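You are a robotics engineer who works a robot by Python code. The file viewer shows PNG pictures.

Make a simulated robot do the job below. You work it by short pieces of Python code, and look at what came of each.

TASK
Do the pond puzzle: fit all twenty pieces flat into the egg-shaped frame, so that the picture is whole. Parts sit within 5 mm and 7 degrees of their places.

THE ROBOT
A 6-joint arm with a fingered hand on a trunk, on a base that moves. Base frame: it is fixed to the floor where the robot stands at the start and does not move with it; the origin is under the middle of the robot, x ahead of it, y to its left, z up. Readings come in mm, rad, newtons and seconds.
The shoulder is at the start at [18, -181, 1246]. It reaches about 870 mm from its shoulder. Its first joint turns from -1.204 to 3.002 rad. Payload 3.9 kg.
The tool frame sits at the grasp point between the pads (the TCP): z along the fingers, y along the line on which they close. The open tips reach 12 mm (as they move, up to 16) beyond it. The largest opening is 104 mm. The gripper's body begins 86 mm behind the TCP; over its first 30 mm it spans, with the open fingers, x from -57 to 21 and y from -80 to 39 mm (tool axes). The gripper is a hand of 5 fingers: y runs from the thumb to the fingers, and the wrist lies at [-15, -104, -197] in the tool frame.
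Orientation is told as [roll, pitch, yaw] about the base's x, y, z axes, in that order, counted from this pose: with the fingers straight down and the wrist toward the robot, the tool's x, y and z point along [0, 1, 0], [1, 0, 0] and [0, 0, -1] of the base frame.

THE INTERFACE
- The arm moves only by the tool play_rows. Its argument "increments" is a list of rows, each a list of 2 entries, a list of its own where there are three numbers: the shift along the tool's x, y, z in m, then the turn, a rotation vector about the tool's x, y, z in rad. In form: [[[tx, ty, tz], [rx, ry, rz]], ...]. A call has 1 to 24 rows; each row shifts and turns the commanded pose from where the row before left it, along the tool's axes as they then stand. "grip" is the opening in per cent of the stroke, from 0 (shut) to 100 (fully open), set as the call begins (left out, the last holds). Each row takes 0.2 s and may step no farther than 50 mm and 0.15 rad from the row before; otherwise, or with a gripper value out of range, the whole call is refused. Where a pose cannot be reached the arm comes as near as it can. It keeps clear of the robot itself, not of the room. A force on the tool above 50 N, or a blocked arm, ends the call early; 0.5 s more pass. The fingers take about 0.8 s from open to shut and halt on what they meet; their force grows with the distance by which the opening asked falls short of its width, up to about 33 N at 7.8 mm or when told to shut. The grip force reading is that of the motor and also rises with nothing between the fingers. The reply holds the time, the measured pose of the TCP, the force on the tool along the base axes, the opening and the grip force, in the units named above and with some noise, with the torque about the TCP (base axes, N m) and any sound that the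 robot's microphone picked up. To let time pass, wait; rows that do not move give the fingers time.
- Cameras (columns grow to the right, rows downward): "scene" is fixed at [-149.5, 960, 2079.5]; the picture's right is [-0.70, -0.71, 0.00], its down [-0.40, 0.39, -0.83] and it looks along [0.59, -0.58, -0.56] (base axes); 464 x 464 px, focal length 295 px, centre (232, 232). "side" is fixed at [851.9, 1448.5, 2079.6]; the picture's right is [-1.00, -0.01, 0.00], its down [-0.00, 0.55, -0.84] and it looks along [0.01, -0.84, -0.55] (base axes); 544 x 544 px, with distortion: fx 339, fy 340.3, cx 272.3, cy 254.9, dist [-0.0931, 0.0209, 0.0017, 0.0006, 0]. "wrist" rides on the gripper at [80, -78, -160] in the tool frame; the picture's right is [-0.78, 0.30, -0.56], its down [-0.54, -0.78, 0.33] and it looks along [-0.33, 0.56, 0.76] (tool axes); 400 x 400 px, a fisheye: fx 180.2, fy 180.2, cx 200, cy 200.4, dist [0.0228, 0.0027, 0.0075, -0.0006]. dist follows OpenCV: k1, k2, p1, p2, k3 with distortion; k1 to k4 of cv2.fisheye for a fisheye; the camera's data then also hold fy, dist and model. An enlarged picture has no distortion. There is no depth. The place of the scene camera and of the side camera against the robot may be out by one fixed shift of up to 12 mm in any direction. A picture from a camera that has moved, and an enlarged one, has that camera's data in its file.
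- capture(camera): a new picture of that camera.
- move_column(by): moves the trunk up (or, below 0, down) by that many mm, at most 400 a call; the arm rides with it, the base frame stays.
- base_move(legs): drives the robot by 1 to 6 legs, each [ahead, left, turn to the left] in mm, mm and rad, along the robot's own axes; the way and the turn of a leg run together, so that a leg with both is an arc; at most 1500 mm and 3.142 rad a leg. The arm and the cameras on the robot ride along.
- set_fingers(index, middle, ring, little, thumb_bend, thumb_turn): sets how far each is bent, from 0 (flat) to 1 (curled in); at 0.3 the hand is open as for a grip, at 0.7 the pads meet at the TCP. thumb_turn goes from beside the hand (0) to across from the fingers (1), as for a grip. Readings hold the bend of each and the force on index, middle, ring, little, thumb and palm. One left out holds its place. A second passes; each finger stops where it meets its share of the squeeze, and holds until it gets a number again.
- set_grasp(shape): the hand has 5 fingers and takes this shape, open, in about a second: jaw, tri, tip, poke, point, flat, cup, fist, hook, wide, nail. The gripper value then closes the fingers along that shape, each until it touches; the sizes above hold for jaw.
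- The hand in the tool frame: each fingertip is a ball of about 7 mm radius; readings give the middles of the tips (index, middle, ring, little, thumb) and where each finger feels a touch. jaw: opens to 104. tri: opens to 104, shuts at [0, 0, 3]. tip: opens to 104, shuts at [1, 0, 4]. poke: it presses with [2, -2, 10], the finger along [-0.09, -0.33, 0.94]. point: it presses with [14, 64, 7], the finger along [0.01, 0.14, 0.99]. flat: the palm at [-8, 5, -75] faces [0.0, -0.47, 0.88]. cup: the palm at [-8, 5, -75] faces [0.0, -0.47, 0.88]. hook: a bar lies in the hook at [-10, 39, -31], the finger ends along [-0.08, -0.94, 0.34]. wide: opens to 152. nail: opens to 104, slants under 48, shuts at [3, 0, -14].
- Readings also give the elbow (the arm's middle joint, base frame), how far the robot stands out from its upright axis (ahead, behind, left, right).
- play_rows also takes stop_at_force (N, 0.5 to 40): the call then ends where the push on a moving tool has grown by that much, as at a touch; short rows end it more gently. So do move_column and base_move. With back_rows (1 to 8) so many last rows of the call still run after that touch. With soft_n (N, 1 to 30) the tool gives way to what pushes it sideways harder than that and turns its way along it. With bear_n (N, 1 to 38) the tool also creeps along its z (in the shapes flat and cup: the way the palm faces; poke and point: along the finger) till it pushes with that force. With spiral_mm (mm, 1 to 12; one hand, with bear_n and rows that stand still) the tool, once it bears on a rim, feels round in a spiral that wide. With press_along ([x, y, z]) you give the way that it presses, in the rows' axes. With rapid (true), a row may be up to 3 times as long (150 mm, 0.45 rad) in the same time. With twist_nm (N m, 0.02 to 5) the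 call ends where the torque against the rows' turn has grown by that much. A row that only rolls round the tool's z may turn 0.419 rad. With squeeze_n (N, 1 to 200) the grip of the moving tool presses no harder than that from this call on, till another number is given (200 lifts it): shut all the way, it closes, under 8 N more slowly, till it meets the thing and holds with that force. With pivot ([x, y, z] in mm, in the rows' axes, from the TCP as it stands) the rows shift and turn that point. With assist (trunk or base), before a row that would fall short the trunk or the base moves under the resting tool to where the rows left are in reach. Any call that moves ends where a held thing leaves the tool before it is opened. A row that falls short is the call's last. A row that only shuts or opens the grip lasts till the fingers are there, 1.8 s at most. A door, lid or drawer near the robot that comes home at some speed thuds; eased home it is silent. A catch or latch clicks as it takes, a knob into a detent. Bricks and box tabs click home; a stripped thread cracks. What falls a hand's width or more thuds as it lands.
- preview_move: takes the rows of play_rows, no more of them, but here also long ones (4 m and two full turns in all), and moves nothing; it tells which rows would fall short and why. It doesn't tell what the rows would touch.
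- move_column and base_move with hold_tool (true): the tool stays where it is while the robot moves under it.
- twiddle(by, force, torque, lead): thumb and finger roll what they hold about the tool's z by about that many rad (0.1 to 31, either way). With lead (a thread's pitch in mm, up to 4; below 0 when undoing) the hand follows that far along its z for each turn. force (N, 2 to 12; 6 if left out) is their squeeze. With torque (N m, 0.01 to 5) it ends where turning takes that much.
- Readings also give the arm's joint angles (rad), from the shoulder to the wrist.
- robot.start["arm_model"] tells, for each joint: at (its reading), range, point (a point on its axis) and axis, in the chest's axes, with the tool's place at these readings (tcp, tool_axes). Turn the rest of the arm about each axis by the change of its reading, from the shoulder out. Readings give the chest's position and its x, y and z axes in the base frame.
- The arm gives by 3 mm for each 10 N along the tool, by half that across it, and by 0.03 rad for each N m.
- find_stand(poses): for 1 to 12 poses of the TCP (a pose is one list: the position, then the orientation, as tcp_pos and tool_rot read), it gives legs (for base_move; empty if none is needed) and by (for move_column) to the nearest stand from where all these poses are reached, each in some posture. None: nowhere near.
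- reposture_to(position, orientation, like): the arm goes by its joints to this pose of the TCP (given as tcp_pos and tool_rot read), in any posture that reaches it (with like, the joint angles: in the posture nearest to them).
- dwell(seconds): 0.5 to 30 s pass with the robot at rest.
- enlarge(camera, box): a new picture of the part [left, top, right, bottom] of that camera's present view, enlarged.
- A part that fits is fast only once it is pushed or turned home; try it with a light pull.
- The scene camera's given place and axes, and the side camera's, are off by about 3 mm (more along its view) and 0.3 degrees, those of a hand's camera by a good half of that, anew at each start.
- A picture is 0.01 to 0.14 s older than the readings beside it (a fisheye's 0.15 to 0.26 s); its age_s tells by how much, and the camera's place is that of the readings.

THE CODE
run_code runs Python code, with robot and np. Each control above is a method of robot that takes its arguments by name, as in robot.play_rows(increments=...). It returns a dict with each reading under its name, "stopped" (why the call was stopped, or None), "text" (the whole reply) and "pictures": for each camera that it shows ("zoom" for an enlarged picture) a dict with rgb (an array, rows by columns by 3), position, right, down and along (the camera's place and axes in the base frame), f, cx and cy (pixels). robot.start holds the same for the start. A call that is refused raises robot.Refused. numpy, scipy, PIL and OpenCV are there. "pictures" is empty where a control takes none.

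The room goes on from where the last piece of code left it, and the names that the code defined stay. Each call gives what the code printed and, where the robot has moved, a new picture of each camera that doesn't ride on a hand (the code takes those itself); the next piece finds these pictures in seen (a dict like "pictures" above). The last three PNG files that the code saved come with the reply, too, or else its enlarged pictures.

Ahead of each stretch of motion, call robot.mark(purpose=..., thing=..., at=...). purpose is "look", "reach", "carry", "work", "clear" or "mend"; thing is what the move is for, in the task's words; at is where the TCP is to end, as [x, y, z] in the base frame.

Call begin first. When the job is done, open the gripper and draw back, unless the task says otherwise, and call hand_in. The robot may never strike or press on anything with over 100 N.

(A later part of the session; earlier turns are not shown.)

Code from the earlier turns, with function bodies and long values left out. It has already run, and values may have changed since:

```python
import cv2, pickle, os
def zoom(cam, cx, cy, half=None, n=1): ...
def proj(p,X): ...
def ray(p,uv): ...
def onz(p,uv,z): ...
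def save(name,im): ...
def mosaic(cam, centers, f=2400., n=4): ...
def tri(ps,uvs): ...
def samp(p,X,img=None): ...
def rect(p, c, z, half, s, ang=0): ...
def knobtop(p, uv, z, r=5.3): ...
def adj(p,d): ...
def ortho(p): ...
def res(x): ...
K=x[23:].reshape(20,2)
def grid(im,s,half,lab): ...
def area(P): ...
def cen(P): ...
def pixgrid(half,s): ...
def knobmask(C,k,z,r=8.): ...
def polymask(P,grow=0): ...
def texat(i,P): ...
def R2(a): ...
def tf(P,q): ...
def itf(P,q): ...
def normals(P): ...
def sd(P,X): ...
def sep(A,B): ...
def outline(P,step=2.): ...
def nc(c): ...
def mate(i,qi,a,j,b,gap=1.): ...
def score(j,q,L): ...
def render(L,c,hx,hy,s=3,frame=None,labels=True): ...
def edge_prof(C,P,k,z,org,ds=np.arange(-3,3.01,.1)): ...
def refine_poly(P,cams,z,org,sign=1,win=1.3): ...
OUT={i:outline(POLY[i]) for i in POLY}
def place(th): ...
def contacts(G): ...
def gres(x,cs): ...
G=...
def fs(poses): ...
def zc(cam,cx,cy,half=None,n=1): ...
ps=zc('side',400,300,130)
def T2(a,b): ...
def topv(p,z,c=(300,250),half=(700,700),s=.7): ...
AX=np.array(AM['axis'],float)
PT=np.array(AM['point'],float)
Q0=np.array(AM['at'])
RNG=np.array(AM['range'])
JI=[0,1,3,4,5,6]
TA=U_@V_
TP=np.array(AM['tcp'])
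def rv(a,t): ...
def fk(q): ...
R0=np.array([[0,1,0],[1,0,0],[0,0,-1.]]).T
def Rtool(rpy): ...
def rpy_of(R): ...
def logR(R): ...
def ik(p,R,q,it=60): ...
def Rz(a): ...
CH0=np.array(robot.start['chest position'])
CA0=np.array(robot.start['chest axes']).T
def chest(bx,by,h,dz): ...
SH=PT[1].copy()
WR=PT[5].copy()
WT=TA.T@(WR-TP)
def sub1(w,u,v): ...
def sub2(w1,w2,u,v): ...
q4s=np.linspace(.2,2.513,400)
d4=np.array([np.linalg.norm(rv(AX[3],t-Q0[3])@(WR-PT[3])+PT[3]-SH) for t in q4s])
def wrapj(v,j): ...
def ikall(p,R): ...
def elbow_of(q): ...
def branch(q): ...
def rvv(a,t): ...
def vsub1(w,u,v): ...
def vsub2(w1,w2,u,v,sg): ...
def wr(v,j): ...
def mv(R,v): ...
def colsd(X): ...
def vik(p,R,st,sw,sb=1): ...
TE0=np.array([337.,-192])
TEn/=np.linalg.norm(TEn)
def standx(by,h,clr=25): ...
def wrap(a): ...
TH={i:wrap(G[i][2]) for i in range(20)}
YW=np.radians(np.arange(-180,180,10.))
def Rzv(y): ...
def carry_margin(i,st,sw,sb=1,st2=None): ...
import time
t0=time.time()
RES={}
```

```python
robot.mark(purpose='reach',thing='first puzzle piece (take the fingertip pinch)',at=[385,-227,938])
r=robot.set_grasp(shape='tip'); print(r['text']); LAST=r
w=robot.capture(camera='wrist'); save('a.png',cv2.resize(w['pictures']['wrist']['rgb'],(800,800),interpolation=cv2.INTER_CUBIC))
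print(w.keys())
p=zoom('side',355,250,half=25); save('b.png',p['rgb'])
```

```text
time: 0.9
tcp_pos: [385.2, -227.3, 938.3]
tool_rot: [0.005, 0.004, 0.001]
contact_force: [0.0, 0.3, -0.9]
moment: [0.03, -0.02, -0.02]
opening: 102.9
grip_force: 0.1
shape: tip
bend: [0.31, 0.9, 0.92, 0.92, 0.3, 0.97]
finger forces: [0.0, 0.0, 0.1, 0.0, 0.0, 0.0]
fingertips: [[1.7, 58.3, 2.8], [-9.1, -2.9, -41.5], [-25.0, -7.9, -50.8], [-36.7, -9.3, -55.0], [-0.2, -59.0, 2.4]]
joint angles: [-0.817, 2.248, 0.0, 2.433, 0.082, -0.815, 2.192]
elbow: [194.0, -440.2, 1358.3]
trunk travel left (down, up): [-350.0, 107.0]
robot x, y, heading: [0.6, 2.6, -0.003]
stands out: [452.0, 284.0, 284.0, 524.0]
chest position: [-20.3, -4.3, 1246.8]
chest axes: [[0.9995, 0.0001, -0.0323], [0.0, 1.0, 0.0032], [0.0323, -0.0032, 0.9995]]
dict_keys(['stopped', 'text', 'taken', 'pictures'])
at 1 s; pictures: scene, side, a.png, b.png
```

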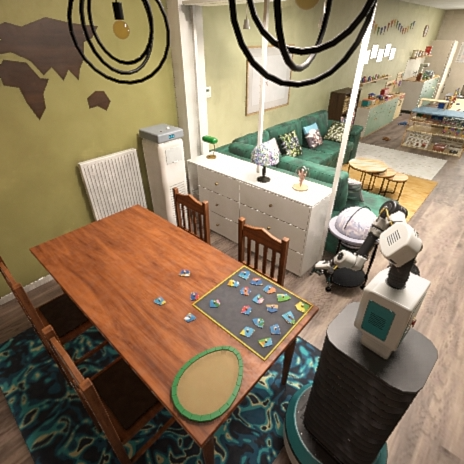

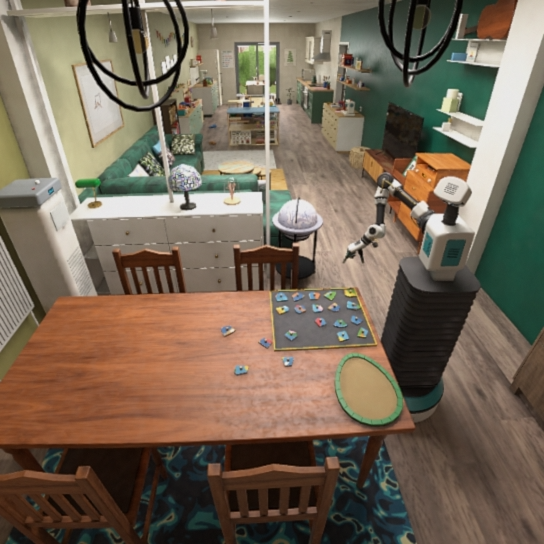

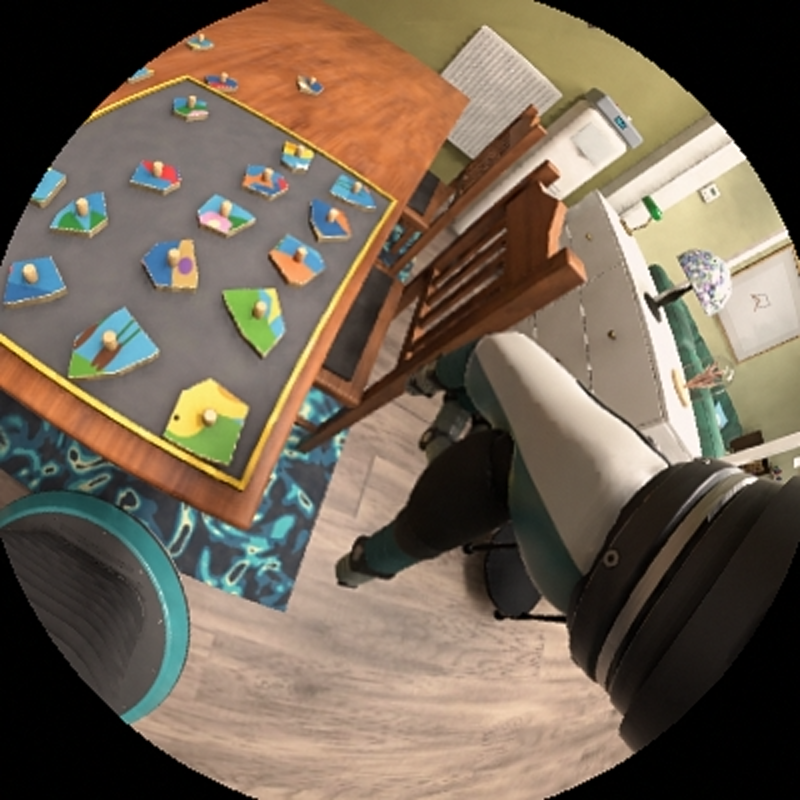

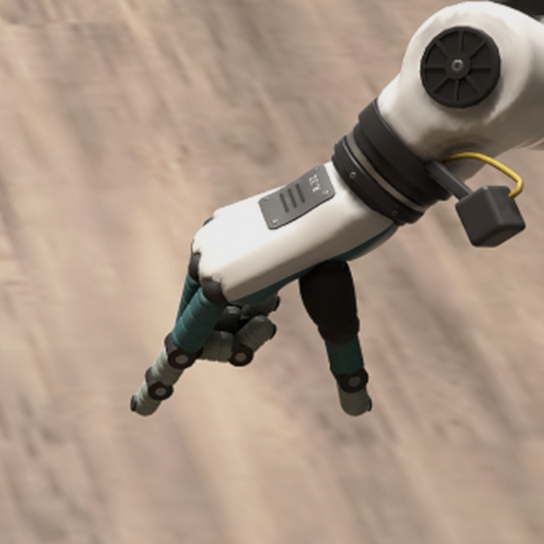

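```python
LEGS=np.array([(418,-91),(375,620)])
ST=[]
for dz in (90,30):
  for h in (20,35,50,65,80,93):
    for by in range(0,601,50):
      for back in (0,60,120,180,240,300):
        bx=standx(by,np.radians(h))-back
        if np.linalg.norm(LEGS-[bx,by],axis=1).min()>350: ST.append((bx,by,np.radians(h),dz))
for dz in (-60,-150,-230):
  for h in (65,80,93):
    for by in range(0,451,50):
        bx=standx(by,np.radians(h))
        if np.linalg.norm(LEGS-[bx,by],axis=1).min()>350: ST.append((bx,by,np.radians(h),dz))
ST=np.array(ST); print(len(ST))
t0=time.time()
MP=np.zeros((20,len(ST),36)); MQ=MP.copy()
KK=np.array([[np.r_[K[i],z] for z in (798,850)] for i in range(20)]); GG=np.array([[np.r_[G[i][:2],z] for z in (798,850)] for i in range(20)])
Rp=np.broadcast_to(Rzv(YW)[None,None],(20,2,36,3,3)); Rq=np.broadcast_to(Rzv(YW[None]+np.array([TH[i] for i in range(20)])[:,None])[:,None],(20,2,36,3,3))
for k,st in enumerate(ST):
    MP[:,k]=vik(np.broadcast_to(KK[:,:,None],(20,2,36,3)),Rp,tuple(st),1)[1].min((1,3))
    MQ[:,k]=vik(np.broadcast_to(GG[:,:,None],(20,2,36,3)),Rq,tuple(st),1)[1].min((1,3))
print(time.time()-t0)
for i in range(20):
    k=MP[i].max(1).argmax(); same=np.minimum(MP[i],MQ[i]).max(1)
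    print(i,np.round(MP[i].max(),2),ST[k],'same',np.round(same.max(),2),(same>.15).sum())
# tilted pinch for 16 and 19
def Ry(a): return rv(np.array([0,1.,0]),a)
for i in (16,19):
  for tilt in (-35,-25,-15,0,15,25,35):
    best=(-9,)
    for clr in (20,):
      for dz in (-150,-200,-250,-300):
        for h in (80,86,93):
          for by in range(40,451,40):
            st=(standx(by,np.radians(h),clr),by,np.radians(h),dz)
            if np.linalg.norm(LEGS-st[:2],axis=1).min()<330: continue
            yw=np.radians(np.arange(-60,61,5.))
            for sw in (1,):
                q,m=vik(np.broadcast_to(np.r_[K[i],793],(len(yw),3)),Rzv(yw)@Ry(np.radians(tilt)),st,sw)
                k=m.min(1).argmax()
                if m[k].min()>best[0]: best=(m[k].min(),np.round(st,2),np.degrees(yw[k]).round(),sw,m[k],q[k])
    print(i,tilt,*best)
```

```text
911
13.331032991409302
0 0.76 [ 91.59 200.     0.61  30.  ] same 0.17 2
1 0.77 [104.67 150.     0.35  30.  ] same 0.07 0
2 0.78 [43.69  0.    0.61 90.  ] same 0.17 2
3 0.8 [-75.33 150.     0.35  30.  ] same 0.31 11
4 0.79 [-195.33  150.      0.35   30.  ] same 0.4 22
5 0.77 [ 88.56 250.     0.61  30.  ] same 0.19 1
6 0.78 [ 98.61 250.     0.35  30.  ] same 0.2 2
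7 0.79 [ 34.61 150.     0.61  90.  ] same 0.42 59
8 0.8 [-81.39 250.     0.35  30.  ] same 0.39 52
9 0.77 [-198.36  200.      0.35   30.  ] same 0.41 20
10 0.8 [ 28.56 250.     0.61  90.  ] same 0.55 141
11 0.79 [-141.59   50.      0.87   30.  ] same 0.55 176
12 0.79 [-198.56    0.      0.87   30.  ] same 0.58 201
13 0.77 [ 38.07 150.     1.13  90.  ] same 0.57 97
14 0.8 [-147.64  150.      0.87   30.  ] same 0.48 101
15 0.79 [-153.49  450.      0.35   90.  ] same 0.44 166
16 -1.0 [ 128.28  150.      1.62 -150.  ] same -1.0 0
17 0.75 [101.09 100.     1.13 -60.  ] same 0.38 15
18 0.76 [101.09 100.     1.13 -60.  ] same 0.52 86
19 0.19 [  99.24  350.      1.4  -230.  ] same -0.1 0
16 -35 -0.25158723329062693 [ 127.83   80.      1.5  -300.  ] 40.0 1 [ 0.17 -0.25  0.05  0.49  2.47  0.42] [ 0.49  1.44  0.    0.2   0.96 -0.7  -0.68]
16 -25 -1.0 [ 120.59   80.      1.4  -150.  ] 25.0 1 [ 0.17 -0.96 -1.    0.45  2.4   1.75] [-0.41  1.47  0.    0.2   1.94 -0.64 -0.59]
16 -15 -1.0 [ 127.83   80.      1.5  -150.  ] 10.0 1 [ 0.17 -1.   -1.    0.5   2.39  1.73] [-0.56  1.47  0.    0.2   1.95 -0.71 -0.11]
16 0 -1.0 [ 127.83   80.      1.5  -150.  ] -5.0 1 [ 0.17 -1.   -1.    0.51  2.39  1.73] [-0.63  1.47  0.    0.2   2.1  -0.73  0.17]
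16 15 -1.0 [ 120.59   80.      1.4  -150.  ] -40.0 1 [ 0.17 -0.98 -1.    0.53  2.4   1.75] [-0.41  1.47  0.    0.2   1.68 -0.76  0.91]
16 25 -0.3744513285229857 [ 118.17  120.      1.4  -300.  ] -40.0 1 [ 0.17 -0.37  0.07  0.58  2.47  0.44] [ 0.62  1.43  0.    0.2   0.73 -0.83  1.01]
16 35 0.08335941613649993 [ 127.83   80.      1.5  -300.  ] -50.0 1 [0.42 0.08 0.11 0.64 2.38 0.23] [ 0.35  1.4   0.    0.46  0.61 -0.91  1.71]
19 -35 0.4634313283137999 [ 108.49  280.      1.4  -200.  ] 35.0 1 [0.79 0.5  0.47 0.71 1.95 0.46] [ 0.44  1.12  0.    0.82  0.3  -1.02  0.11]
19 -25 0.3753212466460791 [ 108.49  280.      1.4  -200.  ] 40.0 1 [0.73 0.4  0.38 0.63 2.07 0.64] [ 0.38  1.2   0.    0.76  0.66 -0.9  -0.05]
19 -15 0.29814346247021667 [ 106.07  320.      1.4  -250.  ] 20.0 1 [0.65 0.3  0.3  0.76 2.22 0.44] [ 0.54  1.26  0.    0.68  0.61 -1.09  0.19]
19 0 0.24056358988401788 [ 106.07  320.      1.4  -250.  ] 0.0 1 [0.6  0.24 0.29 0.78 2.24 0.49] [ 0.57  1.27  0.    0.63  0.63 -1.11  0.57]
19 15 0.3737611666574935 [ 108.49  280.      1.4  -200.  ] -25.0 1 [0.7  0.37 0.39 0.76 2.07 0.65] [ 0.41  1.2   0.    0.74  0.53 -1.08  1.29]
19 25 0.45211376912651746 [ 110.91  240.      1.4  -200.  ] -35.0 1 [0.8  0.52 0.45 0.77 1.97 0.48] [ 0.42  1.13  0.    0.84  0.38 -1.11  1.65]
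19 35 0.5397719320606389 [ 110.91  240.      1.4  -150.  ] -50.0 1 [0.81 0.54 0.59 0.77 1.76 0.63] [ 0.35  1.02  0.    0.85  0.14 -1.1   2.11]
at 1 s; pictures: none, as the robot has not moved
```

```python
ST=np.vstack([ST,[(standx(by,np.radians(h)),by,np.radians(h),dz) for dz in (-230,-280) for h in (80,86,93) for by in (80,120)]])
TILT={i:0. for i in range(20)}; TILT[16]=np.radians(45)
MP=np.zeros((20,len(ST),36)); MQ=MP.copy()
TL=np.array([Ry(TILT[i]) for i in range(20)])[:,None,None]
KK[16:,:,2]=[793,825]
for k,st in enumerate(ST):
    MP[:,k]=vik(np.broadcast_to(KK[:,:,None],(20,2,36,3)),Rp@TL,tuple(st),1)[1].min((1,3))
    MQ[:,k]=vik(np.broadcast_to(GG[:,:,None],(20,2,36,3)),Rq@TL,tuple(st),1)[1].min((1,3))
for k in np.argsort(-MP[16].max(1))[:6]:
    y=MP[16,k].argmax(); print(ST[k],np.degrees(YW[y]),vik(KK[16,0],Rp[16,0,y]@Ry(TILT[16]),tuple(ST[k]),1))
# neighbour graph and contact normals
NB={i:{} for i in range(20)}
for i,j,m,k in contacts(G):
    Nn=OUT[i][1][m]@R2(G[i][2]).T; NB[i][j]=(len(m)*2,np.unique(Nn.round(3),axis=0))
for i in NB: print(i,{j:v[0] for j,v in NB[i].items()})
DIRS=np.c_[np.cos(np.radians(np.arange(0,360,3))),np.sin(np.radians(np.arange(0,360,3)))]
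def openness(i,placed):
    ns=[v[1] for j,v in NB[i].items() if (j<0 or j in placed) and v[0]>5]
    if not ns: return 1.
    return max(0,(-(DIRS@np.vstack(ns).T)).min(1).max())
```

```text
[ 115.58   80.      1.4  -280.  ] -40.0 (array([ 0.38,  1.3 ,  0.  ,  0.52,  0.65, -0.64,  1.63]), array([0.48, 0.13, 0.26, 0.45, 2.24, 0.15]))
[ 113.16  120.      1.4  -230.  ] -50.0 (array([ 0.26,  1.26,  0.  ,  0.49,  0.5 , -0.63,  1.94]), array([0.45, 0.1 , 0.33, 0.44, 2.14, 0.45]))
[ 113.16  120.      1.4  -280.  ] -59.99999999999999 (array([ 0.54,  1.25,  0.  ,  0.52,  0.21, -0.91,  2.03]), array([0.49, 0.13, 0.34, 0.64, 2.19, 0.09]))
[ 114.37  100.      1.4  -230.  ] -50.0 (array([ 0.43,  1.21,  0.  ,  0.46,  0.35, -0.68,  1.92]), array([0.43, 0.09, 0.4 , 0.47, 2.1 , 0.41]))
[ 111.34  150.      1.4  -230.  ] -59.99999999999999 (array([ 0.37,  1.24,  0.  ,  0.44,  0.3 , -0.75,  2.09]), array([0.4 , 0.07, 0.36, 0.53, 2.12, 0.44]))
[ 115.58   80.      1.4  -230.  ] -50.0 (array([ 0.6 ,  1.16,  0.  ,  0.42,  0.2 , -0.7 ,  1.89]), array([0.38, 0.06, 0.48, 0.49, 2.08, 0.42]))
0 {1: 50, 2: 44, 9: 60, -1: 84}
1 {0: 50, 2: 44, 16: 54, -1: 64}
2 {0: 44, 1: 44, 5: 24, 6: 46, 14: 46, 16: 16}
3 {4: 60, 9: 38, 14: 54, -1: 84}
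4 {3: 58, 5: 44, 15: 44, 19: 28, -1: 64}
5 {2: 24, 4: 46, 6: 22, 14: 56, 18: 52, 19: 10}
6 {2: 46, 5: 22, 8: 38, 10: 28, 16: 42, 18: 32}
7 {11: 46, 13: 36, 15: 40, 19: 20, -1: 64}
8 {6: 38, 10: 28, 16: 42, 17: 40, -1: 62}
9 {0: 58, 3: 40, 14: 54, -1: 84}
10 {6: 28, 8: 28, 13: 42, 17: 50, 18: 46}
11 {7: 48, 12: 46, 13: 26, -1: 76}
12 {11: 46, 13: 42, 17: 46, -1: 64}
13 {7: 36, 10: 42, 11: 26, 12: 42, 18: 8, 19: 38}
14 {2: 46, 3: 52, 5: 56, 9: 54}
15 {4: 44, 7: 40, 19: 50, -1: 68}
16 {1: 56, 2: 16, 6: 42, 8: 42, -1: 66}
17 {8: 38, 10: 50, 12: 46, -1: 64}
18 {5: 52, 6: 32, 10: 46, 13: 8, 19: 52}
19 {4: 28, 5: 8, 7: 18, 13: 38, 15: 50, 18: 54}
at 1 s; pictures: none, as the robot has not moved
```

```python
t0=time.time()
def bcost(A,B):
    d=np.linalg.norm(A[:,None,:2]-B[None,:,:2],axis=-1); h=np.abs(A[:,None,2]-B[None,:,2]); z=np.abs(A[:,None,3]-B[None,:,3])
    return np.where(d+h>1e-6,1+d/400+h/.9,0)+np.where(z>1,.7+z/400,0)
keep=np.where((ST[:,3]!=90)|True)[0]
# candidate stands: one working height (60 stands for both 30 and 90) plus the low ones
ST2=[s for s in ST if s[3]==30 or s[3]<0]; ST2=np.array(ST2); ST2[ST2[:,3]==30,3]=55
MP=np.zeros((20,len(ST2),36),np.float32); MQ=MP.copy()
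for k,st in enumerate(ST2):
    MP[:,k]=vik(np.broadcast_to(KK[:,:,None],(20,2,36,3)),Rp@TL,tuple(st),1)[1].min((1,3))
    MQ[:,k]=vik(np.broadcast_to(GG[:,:,None],(20,2,36,3)),Rq@TL,tuple(st),1)[1].min((1,3))
MP[16]+=.12
BC=bcost(ST2,ST2).astype(np.float32)
TR={};PC={}
for i in range(20):
    m=np.minimum(MP[i][:,None,:],MQ[i][None,:,:]).max(2)
    PC[i]=np.where(m>.15,BC+4*np.clip(.3-m,0,None),1e3).astype(np.float32)
    # full transition: previous place stand -> this place stand
    A=np.where(PC[i].min(1)<900)[0]
    TR[i]=(BC[:,A][:,:,None]+PC[i][A][None]).min(1) if len(A)<200 else np.stack([(BC[k,A][:,None]+PC[i][A]).min(0) for k in range(len(ST2))])
print(len(ST2),time.time()-t0)
COLS={i:np.where(TR[i].min(0)<900)[0] for i in range(20)}
print({i:len(COLS[i]) for i in COLS})
TRS={(a,b):np.ascontiguousarray(TR[b][np.ix_(COLS[a],COLS[b])]) for a in range(20) for b in range(20) if a!=b}
from functools import lru_cache
@lru_cache(None)
def fitc(i,pl):
    o=openness(i,pl); free=sum(v[0] for j,v in NB[i].items() if j>=0 and j not in pl)
    c=max(0,1-o/.35)*(1.6 if free>20 else 2.6)
    if i==16: c=c*2+1.0*len(pl)
    if not pl and -1 not in NB[i]: c+=2
    return c
def total(o):
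    f=0; s=set()
    for n,i in enumerate(o):
        pl=frozenset(j for j in NB[i] if j in s); f+=fitc(i,pl)+(1.5 if n and not pl else 0); s.add(i)
    if o[0] not in (2,3,4,7,8,9,10,11,12,14,15): f+=5
    if o.index(16)<2: f+=3
    v=TR[o[0]].min(0)[COLS[o[0]]]
    for a,b in zip(o,o[1:]): v=(v[:,None]+TRS[a,b]).min(0)
    return f+v.min(),f
t0=time.time(); print(total([9,0,1,16,2,14,3,6,5,4,8,18,10,19,15,17,13,7,12,11]),total([11,12,7,13,17,15,8,10,19,18,16,6,4,5,1,2,3,14,0,9]),time.time()-t0)
```

```text
496 9.560325622558594
{0: 156, 1: 204, 2: 264, 3: 257, 4: 279, 5: 191, 6: 260, 7: 292, 8: 246, 9: 247, 10: 281, 11: 287, 12: 277, 13: 279, 14: 265, 15: 295, 16: 102, 17: 249, 18: 277, 19: 14}
(np.float64(45.94878001413253), np.float64(13.46231456003097)) (np.float64(43.1942752991128), np.float64(10.827095428507333)) 0.004052162170410156
at 1 s; pictures: none, as the robot has not moved
```

```python
rng=np.random.default_rng(0); outs=[]
for o in ([9,0,1,16,2,14,3,6,5,4,8,18,10,19,15,17,13,7,12,11],[11,12,7,13,17,15,8,10,19,18,16,6,4,5,1,2,3,14,0,9],[8,16,1,17,6,2,10,0,12,18,5,13,14,11,19,9,7,15,4,3]):
    t0=time.time(); c=total(o)[0]; best=(c,list(o)); T=40
    while time.time()-t0<T:
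        n=list(o); a=rng.integers(20); ln=rng.choice([1,1,1,2,3]); seg=n[a:a+ln]; del n[a:a+ln]; b=rng.integers(len(n)+1); n[b:b]=seg
        cn=total(n)[0]
        if cn<c or rng.random()<np.exp((c-cn)/(0.7*(1-(time.time()-t0)/T)+.03)):
            o,c=n,cn
            if c<best[0]: best=(c,list(o))
    outs.append(best); print(best,total(best[1]))
    s=set(); l=[]
    for i in best[1]: l.append((i,round(float(openness(i,s)),2))); s.add(i)
    print(l)
```

```text
(np.float32(35.744213), [11, 7, 12, 15, 4, 3, 13, 9, 19, 0, 17, 1, 14, 10, 18, 16, 8, 2, 5, 6]) (np.float32(35.744213), 10.0)
[(11, 0.83), (7, 0.55), (12, 0.47), (15, 0.55), (4, 0.66), (3, 0.46), (13, 0.55), (9, 0.38), (19, 0.0), (0, 0.4), (17, 0.62), (1, 0.44), (14, 0.74), (10, 0.7), (18, 0.57), (16, 0.55), (8, 0.0), (2, 0.0), (5, 0.0), (6, 0.0)]
(np.float64(35.925551172983134), [11, 12, 7, 15, 4, 3, 17, 13, 8, 9, 16, 10, 14, 1, 6, 0, 18, 2, 5, 19]) (np.float64(35.925551172983134), np.float64(10.088137385141334))
[(11, 0.83), (12, 0.47), (7, 0.55), (15, 0.55), (4, 0.66), (3, 0.46), (17, 0.62), (13, 0.55), (8, 0.61), (9, 0.38), (16, 0.6), (10, 0.2), (14, 0.74), (1, 0.54), (6, 0.42), (0, 0.0), (18, 0.47), (2, 0.0), (5, 0.0), (19, 0.0)]
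(np.float64(35.55541359771438), [11, 7, 12, 15, 4, 3, 17, 8, 9, 16, 10, 6, 14, 1, 2, 5, 18, 13, 0, 19]) (np.float64(35.55541359771438), np.float64(11.410579079281758))
[(11, 0.83), (7, 0.55), (12, 0.47), (15, 0.55), (4, 0.66), (3, 0.46), (17, 0.62), (8, 0.61), (9, 0.38), (16, 0.6), (10, 0.83), (6, 0.42), (14, 0.74), (1, 0.54), (2, 0.0), (5, 0.0), (18, 0.26), (13, 0.0), (0, 0.0), (19, 0.0)]
at 1 s; pictures: none, as the robot has not moved
```

```python
def stands_for(o):
    v=TR[o[0]].min(0); bp=[TR[o[0]].argmin(0)]
    for b in o[1:]:
        M=v[:,None]+TR[b]; bp.append(M.argmin(0)); v=M.min(0)
    k=v.argmin(); out=[]
    for n in range(len(o)-1,-1,-1):
        pk=bp[n][k]; a=(BC[pk]+PC[o[n]][:,k]).argmin(); m=np.minimum(MP[o[n],a],MQ[o[n],k]); out.append((o[n],a,k,m.max(),np.degrees(YW[m.argmax()]))); k=pk
    return out[::-1]
def sstr(s): return '(%4.0f %4.0f %3.0f %4.0f)'%(s[0],s[1],np.degrees(s[2]),s[3])
for c,o in outs:
    prev=None
    for i,a,b,m,y in stands_for(o):
        print(i,sstr(ST2[a]) if a!=prev else '         =          ',sstr(ST2[b]) if a!=b else '         =          ',round(float(m),2),round(y),round(np.degrees(TH[i]))); prev=b
    print()
```

```text
11 (-157  300  50   55)          =           0.2 -80 -164
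7          =                    =           0.3 -20 -34
12          =                    =           0.38 130 1
15          =                    =           0.31 -30 14
4          =                    =           0.24 -140 172
3          =           ( -37  400  65   55) 0.35 -80 -130
13          =           (-163  400  50   55) 0.31 -30 93
9          =                    =           0.3 -140 -168
19 (  96  400  80 -230) (  96  400  80   55) 0.15 -20 -119
0 (  92  250  65   55)          =           0.17 -80 -102
17          =           ( -82  150  65   55) 0.3 -20 165
1          =                    =           0.16 -30 23
14          =                    =           0.37 150 -106
10          =                    =           0.35 -60 -161
18 ( 114  100  80   55)          =           0.31 80 56
16 ( 114  100  80 -230) (-148  250  65   55) 0.17 -40 54
8          =                    =           0.34 -120 -115
2 (  32  150  50   55)          =           0.16 120 0
5          =           ( -82  150  65   55) 0.21 20 -37
6          =                    =           0.19 0 -41

11 (-157  300  50   55)          =           0.2 -80 -164
12          =                    =           0.38 130 1
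7          =                    =           0.3 -20 -34
15          =                    =           0.31 -30 14
4          =                    =           0.24 -140 172
3          =           (  89  300  65   55) 0.33 -80 -130
17          =                    =           0.32 -20 165
13          =           (-136   50  65   55) 0.35 -70 93
8          =                    =           0.24 110 -115
9          =           ( 114  100  80   55) 0.2 -70 -168
16 ( 114  100  80 -230) (-129  150  80   55) 0.2 -50 54
10 ( -82  150  65   55)          =           0.35 -60 -161
14          =                    =           0.37 150 -106
1          =                    =           0.16 -30 23
6          =                    =           0.19 0 -41
0 (  92  250  65   55)          =           0.17 -80 -102
18          =                    =           0.18 80 56
2 (  32  150  50   55)          =           0.16 120 0
5          =           ( -69  150  80   55) 0.31 20 -37
19 (  96  400  80 -230) (  96  400  80   55) 0.15 -20 -119

11 (-157  300  50   55)          =           0.2 -80 -164
7          =                    =           0.3 -20 -34
12          =                    =           0.38 130 1
15          =                    =           0.31 -30 14
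4          =                    =           0.24 -140 172
3          =           (  89  300  65   55) 0.33 -80 -130
17          =                    =           0.32 -20 165
8 (-136   50  65   55)          =           0.24 110 -115
9          =           ( 114  100  80   55) 0.2 -70 -168
16 ( 114  100  80 -230) (-129  150  80   55) 0.2 -50 54
10 ( -82  150  65   55)          =           0.35 -60 -161
6          =                    =           0.19 0 -41
14          =                    =           0.37 150 -106
1          =                    =           0.16 -30 23
2 (  32  150  50   55)          =           0.16 120 0
5          =           (  57   50  80   55) 0.29 20 -37
18          =                    =           0.21 30 56
13          =                    =           0.33 -10 93
0          =           (  96  400  80   55) 0.22 -80 -102
19 (  96  400  80 -230) (  96  400  80   55) 0.15 -20 -119
at 1 s; pictures: none, as the robot has not moved
```

```python
ORDER=[11,12,7,15,4,3,17,13,8,9,16,10,14,1,6,0,18,2,5,19]
print('cabinet foot',onz(ps,np.array([1005,930])/2,0),'wall',onz(ps,np.array([[830,445],[1085,720]])/2,0))
st=(-157,300,np.radians(50),55)
for i in ORDER[:6]: print(i,carry_margin(i,st,1))
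# refine the first stand
def f_(v):
    s=(v[0],v[1],np.radians(v[2]),v[3]); return min(carry_margin(i,s,1)[0] for i in ORDER[:5])
best=max(((f_((bx,by,h,dz)),bx,by,h,dz) for bx in (-190,-160,-130) for by in (270,300,330,360) for h in (42,47,52,57) for dz in (40,55,75)))
print(best); st=(best[1],best[2],np.radians(best[3]),best[4])
for i in ORDER[:6]: print(i,carry_margin(i,st,1))
m,y0,th=carry_margin(11,st,1)
q1,mm=vik(np.r_[K[11],900],Rzv(np.array(y0)),st,1); print(q1,mm)
cp,cR=chest(*st)
for t in np.linspace(0,1,11):
    pp,RR,ax,pt=fk(Q0+(q1-Q0)*t); print(cR@pp+cp,(cR@RR)[:,2],cR@pt[2]+cp,cR@pt[4]+cp)
```

```text
cabinet foot [-850.57   64.79    0.  ] wall [[-1259.   -1325.89     0.  ]
 [-1302.26  -404.73     0.  ]]
11 (np.float64(0.22484268023106702), np.float64(-1.3962634015954636), np.float64(3.4191313053248233))
12 (np.float64(0.3864750526484175), np.float64(2.2689280275926285), np.float64(0.020193302089714038))
7 (np.float64(0.3270793899036266), np.float64(-0.3490658503988659), np.float64(-0.5866595392826))
15 (np.float64(0.3475522181320445), np.float64(-0.5235987755982988), np.float64(0.2510659130741626))
4 (np.float64(0.31874846994945827), np.float64(-2.443460952792061), np.float64(3.0097891125775487))
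3 (np.float64(-1.1012938719742786), np.float64(-2.443460952792061), np.float64(4.009877474564777))
(np.float64(0.25526227034848487), -130, 300, 52, 75)
11 (np.float64(0.25526227034848487), np.float64(-1.2217304763960306), np.float64(3.4191313053248233))
12 (np.float64(0.34881683860463353), np.float64(2.443460952792061), np.float64(0.020193302089714038))
7 (np.float64(0.2911161261291271), np.float64(-0.3490658503988659), np.float64(-0.5866595392826))
15 (np.float64(0.2930720964629834), np.float64(-0.6981317007977318), np.float64(0.2510659130741626))
4 (np.float64(0.25833832848122285), np.float64(-2.443460952792061), np.float64(3.0097891125775487))
3 (np.float64(-0.8555504768829584), np.float64(-2.443460952792061), np.float64(4.009877474564777))
[-0.24  0.99  0.    1.64  0.45 -1.73  2.21] [0.28 2.6  0.35 1.21 1.61 2.57]
[ 284.27  465.35 1016.31] [ 0. -0. -1.] [ 336.04  183.19 1436.25] [ 231.69  373.99 1213.66]
[ 359.14  462.59 1035.74] [ 0.1   0.08 -0.99] [ 335.85  143.72 1422.23] [ 269.15  369.18 1218.04]
[ 427.98  442.72 1053.68] [ 0.2   0.12 -0.97] [ 332.38  107.35 1403.02] [ 305.53  358.99 1221.17]
[ 487.36  408.17 1066.18] [ 0.27  0.14 -0.95] [ 325.99   75.05 1378.99] [ 339.88  343.95 1221.68]
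[ 534.55  362.7  1070.02] [ 0.33  0.12 -0.94] [ 317.05   47.69 1350.67] [ 371.29  325.02 1218.28]
[ 567.62  310.95 1063.07] [ 0.36  0.09 -0.93] [ 305.94   26.   1318.76] [ 398.99  303.51 1209.92]
[ 585.51  258.05 1044.52] [ 0.35  0.05 -0.94] [ 293.02   10.57 1284.09] [ 422.3   281.02 1195.81]
[ 588.05  209.02 1014.92] [ 0.31  0.02 -0.95] [ 278.63    1.82 1247.59] [ 440.69  259.35 1175.56]
[575.82 168.37 976.09] [ 0.23 -0.01 -0.97] [ 263.07   -0.03 1210.28] [ 453.73  240.42 1149.17]
[550.07 139.62 930.94] [ 0.13 -0.01 -0.99] [ 246.59    5.06 1173.21] [ 461.14  226.08 1117.14]
[512.56 125.08 883.09] [-0.  0. -1.] [ 229.4    16.93 1137.43] [ 462.72  218.07 1080.38]
at 1 s; pictures: none, as the robot has not moved
```

```python
vik0=vik
def vfk(q):
    sh=q.shape[:-1]; R=np.broadcast_to(np.eye(3),sh+(3,3)); t=np.zeros(sh+(3,)); ax=[];pt=[]
    for j in JI:
        ax.append(R@AX[j]); pj=R@PT[j]+t; pt.append(pj)
        R=R@rvv(AX[j],q[...,j]-Q0[j]); t=pj-R@PT[j]
    return R@TP+t,R@TA,np.stack(ax,-2),np.stack(pt,-2)
def verr(pc,Rc,pp,RR):
    E=Rc@np.swapaxes(RR,-1,-2); w=.5*np.stack([E[...,2,1]-E[...,1,2],E[...,0,2]-E[...,2,0],E[...,1,0]-E[...,0,1]],-1)
    s=np.linalg.norm(w,axis=-1); c=(np.trace(E,axis1=-2,axis2=-1)-1)/2
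    return np.concatenate([(pc-pp)/300,w*(np.arctan2(s,c)/np.maximum(s,1e-9))[...,None]],-1)
def vjac(pp,ax,pt): return np.concatenate([np.cross(ax,pp[...,None,:]-pt)/300,ax],-1)  # joints x 6
def margins(q,cp,cR,err=None):
    pp,RR,ax,pt=vfk(q); J=vjac(pp,ax,pt); det=np.linalg.det(J)
    el=pt[...,2,:]; f0=pt[...,3,:]; wv=pt[...,4,:]; f1=f0+AX5(ax)*206
    mg=np.minimum(q-RNG[:,0],RNG[:,1]-q)[...,JI].min(-1)
    col=np.min([colsd(SH+(el-SH)*t) for t in (.6,.8,1)]+[colsd(f0+(f1-f0)*t) for t in (0,.33,.66,1)]+[colsd(wv)],0)
    ez=(el@cR.T+cp)[...,2]
    return np.stack([mg,det*DSIGN,(col-55)/100,(ez-860)/100]+([] if err is None else [np.where(err<2e-3,9,-1-err)]),-1)
def AX5(ax): return ax[...,3,:]
DSIGN=1
def newton(q,pc,Rc,it=14):
    sh=q.shape[:-1]; q=q.reshape(-1,7).copy(); pc=np.broadcast_to(pc,sh+(3,)).reshape(-1,3); Rc=np.broadcast_to(Rc,sh+(3,3)).reshape(-1,3,3)
    act=np.arange(len(q)); err=np.ones(len(q))
    for k in range(it):
        pp,RR,ax,pt=vfk(q[act]); e=verr(pc[act],Rc[act],pp,RR); err[act]=np.abs(e).max(-1); m=err[act]>2e-4
        act=act[m]
        if not len(act): break
        J=vjac(pp[m],ax[m],pt[m]); e=e[m]
        d=np.linalg.solve(J@np.swapaxes(J,-1,-2)+(1e-4+.05*(e*e).sum(-1))[:,None,None]*np.eye(6),J@e[...,None])[...,0]
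        d*=np.minimum(1,.4/np.abs(d).max(-1))[:,None]; qq=q[act]; qq[:,JI]+=d; q[act]=qq
    return q.reshape(sh+(7,)),err.reshape(sh)
def vik(p,R,st,sw=1,sb=1):
    cp,cR=chest(*st) if len(st)==4 else st
    q,m0=vik0(p,R,st,sw,sb); q[...,3]=np.maximum(q[...,3],.7)
    pc=(p-cp)@cR; Rc=cR.T@R
    ok=m0[...,1]>-.7
    q=q.reshape(-1,7); ok=np.reshape(ok,-1); sh=m0.shape[:-1]; M=np.full((len(q),5),-2.)
    if ok.any():
        qq,err=newton(q[ok],np.broadcast_to(pc,sh+(3,)).reshape(-1,3)[ok],np.broadcast_to(Rc,sh+(3,3)).reshape(-1,3,3)[ok])
        for j in (4,6): qq[:,j]=wr(qq[:,j],j)
        q[ok]=qq; M[ok]=margins(qq,cp,cR,err)
    return q.reshape(sh+(7,)),M.reshape(sh+(5,))
st=(-130,300,np.radians(52),75)
print(margins(Q0,*chest(*st)))
for pos in (K[11],G[11][:2],K[4],G[9][:2]):
    q,m=vik(np.broadcast_to(np.r_[pos,800],(18,3)),Rzv(YW[::2]),st)
    print(np.c_[np.degrees(YW[::2]),q[:,JI],m])
```

```text
[0.08 0.27 1.39 5.76]
[[-180.      0.84    0.72    0.07    0.54   -1.76    3.12   -0.12    0.41    1.53    3.1    -1.1 ]
 [-160.      0.8     0.67    0.14    0.38   -1.75    2.9     0.1     0.25    1.42    2.95   -1.07]
 [-140.      0.56    0.66    0.52    0.36   -1.82    2.76    0.18   -0.38    1.19    2.51    9.  ]
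 [-120.      0.33    0.65    0.87    0.31   -1.86    2.58    0.14   -0.81    1.05    2.19    9.  ]
 [-100.      0.16    0.65    1.11    0.22   -1.81    2.37    0.2    -0.96    1.01    2.05    9.  ]
 [ -80.      0.      0.67    1.29    0.16   -1.69    2.16    0.32   -0.99    1.03    2.02    9.  ]
 [ -60.     -0.17    0.72    1.44    0.13   -1.51    1.98    0.5    -0.9     1.11    2.12    9.  ]
 [ -40.     -0.34    0.8     1.54    0.12   -1.27    1.82    0.74   -0.74    1.27    2.35    9.  ]
 [ -20.     -0.5     0.9     1.59    0.13   -0.98    1.69    0.65   -0.54    1.49    2.69    9.  ]
 [   0.     -0.65    1.      1.56    0.12   -0.65    1.56    0.5    -0.34    1.7     3.04    9.  ]
 [  20.     -0.73    1.07    1.49    0.15   -0.32    1.35    0.42   -0.18    1.84    3.26    9.  ]
 [  40.     -0.75    1.15    1.49    0.76   -0.13    0.54    0.4    -0.12    1.97    3.45    9.  ]
 [  60.     -0.61    1.27    1.34    2.2    -0.38   -1.06    0.55   -0.17    2.11    3.65    9.  ]
 [  80.     -0.36    1.17    1.12    2.14   -0.8    -1.44    0.72   -0.42    1.93    3.3     9.  ]
 [ 100.     -0.05    1.06    0.88    1.9    -1.21   -1.74    0.79   -0.52    1.74    2.97    9.  ]
 [ 120.      0.42    0.92    0.44    1.46   -1.57   -2.16    0.41   -0.08    1.6     2.89   -1.01]
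 [ 140.      0.76    0.83    0.08    1.01   -1.71   -2.61    0.05    0.45    1.64    3.15   -1.1 ]
 [ 160.      0.83    0.78    0.05    0.76   -1.74   -2.89    0.01    0.48    1.61    3.18   -1.11]]
[[-180.      1.03    0.39    0.07    0.47   -1.73   -2.77    0.04    0.46    1.35    3.22   -1.07]
 [-160.      1.04    0.33    0.06    0.28   -1.74   -3.03   -0.03    0.42    1.31    3.2    -1.08]
 [-140.      1.01    0.28    0.1     0.1    -1.74    3.01   -0.01    0.25    1.2     3.08   -1.07]
 [-120.      0.97    0.23    0.14   -0.08   -1.69    2.77    0.1     0.09    1.08    2.95   -1.05]
 [-100.      0.73    0.2     0.56   -0.23   -1.79    2.49    0.22   -0.86    0.66    2.32    9.  ]
 [ -80.      0.56    0.18    0.84   -0.37   -1.76    2.18    0.25   -1.31    0.37    1.95    9.  ]
 [ -60.      0.41    0.17    1.06   -0.45   -1.65    1.89    0.36   -1.49    0.19    1.7     9.  ]
 [ -40.      0.28    0.19    1.24   -0.46   -1.49    1.6     0.52   -1.48    0.14    1.54    9.  ]
 [ -20.      0.16    0.23    1.38   -0.39   -1.32    1.31    0.63   -1.33    0.18    1.46    9.  ]
 [   0.      0.07    0.3     1.49   -0.24   -1.14    1.01    0.7    -1.13    0.3     1.47    9.  ]
 [  20.     -0.      0.39    1.56    0.01   -0.99    0.68    0.8    -0.96    0.48    1.55    9.  ]
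 [  40.     -0.03    0.5     1.58    0.34   -0.89    0.28    0.9    -0.86    0.69    1.7     9.  ]
 [  60.     -0.01    0.6     1.55    0.72   -0.87   -0.2     0.96   -0.83    0.89    1.88    9.  ]
 [  80.      0.07    0.66    1.44    1.06   -0.98   -0.7     1.02   -0.89    1.02    2.02    9.  ]
 [ 100.      0.22    0.66    1.26    1.23   -1.21   -1.15    0.8    -0.98    1.04    2.11    9.  ]
 [ 120.      0.42    0.61    1.02    1.21   -1.46   -1.55    0.54   -0.95    1.02    2.22    9.  ]
 [ 140.      0.67    0.54    0.66    1.02   -1.65   -1.99    0.35   -0.55    1.08    2.51    9.  ]
 [ 160.      0.98    0.45    0.16    0.69   -1.68   -2.47    0.12    0.36    1.34    3.12   -1.05]]
[[-180.     -0.2     1.05    0.61    1.42   -1.69    3.05   -0.05   -0.24    1.73    2.96   -1.06]
 [-160.     -0.35    1.08    0.82    1.33   -1.59    2.92    0.08   -0.4     1.78    3.05    9.  ]
 [-140.     -0.63    1.15    1.12    1.32   -1.42    2.87    0.13   -0.47    1.94    3.38    9.  ]
 [-120.     -0.89    1.25    1.34    1.23   -1.21    2.83    0.17   -0.35    2.13    3.74    9.  ]
 [-100.     -1.2     1.39    1.5     1.08   -0.92    2.88   -0.05   -0.12    2.35    4.14    9.  ]
 [ -80.     -1.29    1.35    1.56    0.72   -0.82    2.87   -0.14   -0.11    2.33    4.15   -1.04]
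 [ -60.     -1.67    1.53    1.54    0.22   -0.54   -2.98   -0.52    0.08    2.46    4.34   -1.05]
 [ -40.     -1.67    1.44    1.42   -0.34   -0.5    -2.84   -0.52    0.01    2.46    4.38   -1.01]
 [ -20.     -1.54    1.31    1.25   -0.95   -0.41   -2.71   -0.39   -0.09    2.39    4.32    9.  ]
 [   0.     -1.44    1.29    1.09   -1.69   -0.43   -2.32   -0.29   -0.21    2.35    4.23    9.  ]
 [  20.     -1.31    1.25    0.96   -2.28   -0.55   -2.1    -0.16   -0.36    2.27    4.09    9.  ]
 [  40.     -1.12    1.2     0.81   -2.78   -0.75   -2.02    0.03   -0.46    2.15    3.86    9.  ]
 [  60.     -0.83    1.15    0.58    3.03   -1.04   -2.05   -0.17   -0.39    1.98    3.5     9.  ]
 [  80.     -0.42    1.09    0.27    2.53   -1.41   -2.19    0.24   -0.01    1.8     3.1    -1.11]
 [ 100.     -0.08    1.07    0.02    2.08   -1.64   -2.47   -0.01    0.39    1.76    3.     -1.19]
 [ 120.     -0.36    1.12    0.7     2.16   -1.68   -2.78   -2.     -2.     -2.     -2.     -2.  ]
 [ 140.     -0.26    1.13    0.7     1.87   -1.74   -3.04   -2.     -2.     -2.     -2.     -2.  ]
 [ 160.      0.15    1.01    0.14    1.29   -1.77    3.07   -0.07    0.31    1.68    2.9    -1.18]]
[[-180.      1.08    0.15    0.7     0.51   -1.74   -2.42   -2.     -2.     -2.     -2.     -2.  ]
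 [-160.      1.1     0.1     0.7     0.33   -1.85   -2.69   -2.     -2.     -2.     -2.     -2.  ]
 [-140.      1.1     0.04    0.7     0.13   -1.91   -2.97   -2.     -2.     -2.     -2.     -2.  ]
 [-120.      1.1    -0.02    0.7    -0.09   -1.91    3.02   -2.     -2.     -2.     -2.     -2.  ]
 [-100.      1.09   -0.07    0.7    -0.29   -1.85    2.73   -2.     -2.     -2.     -2.     -2.  ]
 [ -80.      1.08   -0.11    0.7    -0.47   -1.75    2.45   -2.     -2.     -2.     -2.     -2.  ]
 [ -60.      1.06   -0.13    0.7    -0.62   -1.59    2.18   -2.     -2.     -2.     -2.     -2.  ]
 [ -40.      1.03   -0.14    0.7    -0.72   -1.39    1.93   -2.     -2.     -2.     -2.     -2.  ]
 [ -20.      0.97   -0.09    0.12   -0.75   -1.03    1.71    0.09   -0.15    0.85    2.91   -1.13]
 [   0.      1.14   -0.04   -0.31   -0.95   -0.62    1.68   -0.35    0.41    1.21    3.42   -1.03]
 [  20.      0.81   -0.02    0.41   -0.55   -0.7     0.91    0.38   -0.45    0.53    2.47    9.  ]
 [  40.      0.76    0.02    0.58   -0.17   -0.68    0.3     0.42   -0.56    0.46    2.34    9.  ]
 [  60.      0.81    0.08    0.56    0.25   -0.71   -0.32    0.48   -0.49    0.66    2.47    9.  ]
 [  80.      0.97    0.14    0.32    0.6    -0.78   -0.9     0.29   -0.06    0.99    2.91   -1.06]
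 [ 100.      1.12    0.17    0.07    0.75   -0.91   -1.37    0.03    0.48    1.3     3.37   -1.11]
 [ 120.      1.02    0.19    0.7     0.81   -1.17   -1.66   -2.     -2.     -2.     -2.     -2.  ]
 [ 140.      1.05    0.2     0.7     0.76   -1.4    -1.92   -2.     -2.     -2.     -2.     -2.  ]
 [ 160.      1.07    0.18    0.7     0.65   -1.59   -2.16   -2.     -2.     -2.     -2.     -2.  ]]
at 1 s; pictures: none, as the robot has not moved
```

```python
DSIGN=-1
def Rx(a): return rv(np.array([1.,0,0]),a)
t0=time.time()
for i,tilts in ((16,(-50,-40,30,40,50)),(19,(-15,0,15))):
  for tilt in tilts:
    best=(-9,)
    for dz in (-120,-170,-220,-270):
        for h in (74,80,86,93):
          for by in (range(80,281,40) if i==16 else range(240,441,40)):
            st=(standx(by,np.radians(h),20),by,np.radians(h),dz)
            if np.linalg.norm(LEGS-st[:2],axis=1).min()<330: continue
            yw=np.radians(np.arange(-80,81,8.))
            q,m=vik(np.broadcast_to(np.r_[K[i],793],(len(yw),3)),Rzv(yw)@Ry(np.radians(tilt)),st)
            k=m.min(1).argmax()
            if m[k].min()>best[0]: best=(m[k].min().round(2),sstr(st),np.degrees(yw[k]).round(),m[k],q[k])
    print(i,tilt,*best)
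print(time.time()-t0)
```

```text
16 -50 0.11 ( 121   80  80 -270) 56.0 [0.59 0.11 2.18 0.39 9.  ] [ 0.58  1.23  0.    0.62  0.48 -0.69 -0.57]
16 -40 0.04 ( 125  120  86 -270) 64.0 [0.28 0.04 2.62 1.25 9.  ] [-0.62  1.67  0.    0.32  2.47 -0.57 -1.26]
16 30 0.03 ( 121  200  86 -270) -48.0 [0.16 0.03 2.52 1.03 9.  ] [-0.99  1.64  0.    0.26  2.13 -0.66  1.4 ]
16 40 0.1 ( 121   80  80 -270) -48.0 [0.48 0.1  2.19 0.43 9.  ] [ 0.69  1.21  0.    0.51  0.26 -0.89  1.72]
16 50 0.19 ( 114   80  74 -270) -48.0 [0.53 0.19 2.02 0.19 9.  ] [ 0.74  1.09  0.    0.57  0.11 -0.75  1.86]
19 -15 0.25 ( 100  320  74 -270) 32.0 [0.58 0.25 2.19 0.59 9.  ] [ 1.04  1.08  0.    0.61  0.37 -1.18 -0.2 ]
19 0 0.2 ( 108  280  80 -270) 0.0 [0.56 0.2  2.23 0.6  9.  ] [ 0.97  1.15  0.    0.6   0.28 -1.26  0.51]
19 15 0.36 ( 102  280  74 -270) -24.0 [0.58 0.36 2.09 0.46 9.  ] [ 1.04  0.99  0.    0.62  0.1  -1.25  1.03]
7.193612813949585
at 1 s; pictures: none, as the robot has not moved
```

```python
t0=time.time()
ST2=np.vstack([ST2,[(standx(by,np.radians(h),22),by,np.radians(h),-270) for h,by in ((74,80),(74,120),(80,280),(74,300),(80,320))]])
TILT[16]=np.radians(48); TL=np.array([Ry(TILT[i]) for i in range(20)])[:,None,None]
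MP=np.zeros((20,len(ST2),36),np.float32); MQ=MP.copy()
for k,st in enumerate(ST2):
    MP[:,k]=vik(np.broadcast_to(KK[:,:,None],(20,2,36,3)),Rp@TL,tuple(st),1)[1].min((1,3))
    MQ[:,k]=vik(np.broadcast_to(GG[:,:,None],(20,2,36,3)),Rq@TL,tuple(st),1)[1].min((1,3))
print(time.time()-t0, MP.max((1,2)))
MP[16]+=.08; MP[19]+=.03
BC=bcost(ST2,ST2).astype(np.float32)
for i in range(20):
    m=np.minimum(MP[i][:,None,:],MQ[i][None,:,:]).max(2)
    PC[i]=np.where(m>.17,BC+4*np.clip(.32-m,0,None),1e3).astype(np.float32)
    A=np.where(PC[i].min(1)<900)[0]
    TR[i]=np.stack([(BC[k,A][:,None]+PC[i][A]).min(0) for k in range(len(ST2))])
COLS={i:np.where(TR[i].min(0)<900)[0] for i in range(20)}
TRS={(a,b):np.ascontiguousarray(TR[b][np.ix_(COLS[a],COLS[b])]) for a in range(20) for b in range(20) if a!=b}
for c,o in outs: print(total(o))
```

```text
53.394057750701904 [0.86 0.92 0.9  0.88 0.86 0.86 0.91 0.89 0.89 0.88 0.91 0.9  0.9  0.92 0.89 0.9  0.15 0.82 0.88 0.18]
(np.float32(38.37965), 10.0)
(np.float64(38.997784373056376), np.float64(10.088137385141334))
(np.float64(38.87316262115188), np.float64(11.410579079281758))
at 1 s; pictures: none, as the robot has not moved
```

```python
outs2=[]
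for o in [o for c,o in outs]:
    t0=time.time(); c=total(o)[0]; best=(c,list(o)); T=35
    while time.time()-t0<T:
        n=list(o); a=rng.integers(20); ln=rng.choice([1,1,1,2,3]); seg=n[a:a+ln]; del n[a:a+ln]; b=rng.integers(len(n)+1); n[b:b]=seg
        cn=total(n)[0]
        if cn<c or rng.random()<np.exp((c-cn)/(0.55*(1-(time.time()-t0)/T)+.03)):
            o,c=n,cn
            if c<best[0]: best=(c,list(o))
    outs2.append(best); print(best,total(best[1]))
    prev=None; s=set()
    for i,a,b,m,y in stands_for(best[1]):
        print(i,sstr(ST2[a]) if a!=prev else '         =          ',sstr(ST2[b]) if a!=b else '         =          ',round(float(m),2),round(y),round(np.degrees(TH[i])),round(float(openness(i,s)),2)); prev=b; s.add(i)
```

```text
(np.float64(38.320984598886454), [11, 7, 15, 4, 12, 3, 9, 13, 0, 17, 1, 14, 16, 8, 10, 6, 2, 18, 5, 19]) (np.float64(38.320984598886454), np.float64(10.088137385141334))
11 (-160  350  50   55)          =           0.34 -70 -164 0.83
7          =                    =           0.21 -30 -34 0.55
15          =                    =           0.35 -50 14 0.55
4          =                    =           0.25 -140 172 0.66
12          =                    =           0.34 130 1 0.47
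3 ( -41  400  35   55)          =           0.35 -120 -130 0.46
9          =           ( -28  250  65   55) 0.27 140 -168 0.38
13          =                    =           0.47 -30 93 0.55
0 (  95  200  65   55)          =           0.18 -90 -102 0.4
17          =           (  47    0  65   55) 0.3 -10 165 0.62
1          =           (  57   50  80   55) 0.35 110 23 0.44
14          =                    =           0.41 -170 -106 0.74
16 ( 112   80  74 -270) (-123   50  80   55) 0.19 -40 54 0.55
8          =                    =           0.31 170 -115 0.0
10          =           ( -13    0  65   55) 0.23 -80 -161 0.2
6          =                    =           0.19 80 -41 0.42
2          =           (  54  100  80   55) 0.4 140 0 0.0
18          =                    =           0.47 50 56 0.47
5          =           (  56  350  93   55) 0.26 -90 -37 0.0
19 ( 104  320  80 -270) (  36  400  80   55) 0.2 -10 -119 0.0
(np.float32(37.079235), [11, 7, 12, 15, 4, 3, 9, 0, 1, 17, 14, 16, 13, 5, 10, 2, 8, 6, 18, 19]) (np.float32(37.079235), 10.0)
11 (-151  200  50   55)          =           0.37 110 -164 0.83
7          =                    =           0.35 10 -34 0.55
12          =                    =           0.4 120 1 0.47
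15          =                    =           0.45 10 14 0.55
4          =           ( -31  200  50   55) 0.18 170 172 0.66
3          =                    =           0.24 160 -130 0.46
9 ( -28  150  50   55) (  95  200  65   55) 0.24 -50 -168 0.38
0          =                    =           0.18 -90 -102 0.4
1 ( 101  100  65   55) ( 114  100  80   55) 0.3 140 23 0.44
17          =                    =           0.25 -10 165 0.62
14          =                    =           0.2 -150 -106 0.74
16 ( 114  100  80 -230) ( -78  300  80   55) 0.19 -60 54 0.55
13 (  23  300  50   55)          =           0.46 20 93 0.55
5          =           ( -97  300  50   55) 0.29 -20 -37 0.68
10          =                    =           0.3 -70 -161 0.7
2          =                    =           0.17 -50 0 0.0
8          =                    =           0.22 -110 -115 0.0
6 (  95  200  65   55) ( 102  300  80   55) 0.22 170 -41 0.0
18          =                    =           0.32 110 56 0.0
19 ( 102  300  80 -230) (  59  300  93   55) 0.18 0 -119 0.0
(np.float64(36.61428589068467), [11, 7, 12, 15, 4, 3, 9, 0, 1, 17, 16, 14, 5, 2, 6, 8, 10, 18, 13, 19]) (np.float64(36.61428589068467), np.float64(9.048871461973734))
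11 (-151  200  50   55)          =           0.37 110 -164 0.83
7          =                    =           0.35 10 -34 0.55
12          =                    =           0.4 120 1 0.47
15          =                    =           0.45 10 14 0.55
4          =           ( -31  200  50   55) 0.18 170 172 0.66
3          =                    =           0.24 160 -130 0.46
9 ( -28  150  50   55) (  95  200  65   55) 0.24 -50 -168 0.38
0          =                    =           0.18 -90 -102 0.4
1 ( 101  100  65   55) ( 114  100  80   55) 0.3 140 23 0.44
17          =                    =           0.25 -10 165 0.62
16 ( 114  100  80 -230) (-132  200  80   55) 0.19 -60 54 0.55
14          =                    =           0.37 170 -106 0.74
5 (  47    0  65   55) ( -16   50  65   55) 0.29 60 -37 0.68
2          =           (  41  100  65   55) 0.32 130 0 0.0
6          =           (-123   50  80   55) 0.35 110 -41 0.3
8          =                    =           0.31 170 -115 0.0
10          =           ( -12  200  80   55) 0.41 -50 -161 0.46
18          =                    =           0.4 0 56 0.26
13          =                    =           0.44 -60 93 0.0
19 ( 102  300  80 -230) (  59  300  93   55) 0.18 0 -119 0.0
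at 1 s; pictures: none, as the robot has not moved
```

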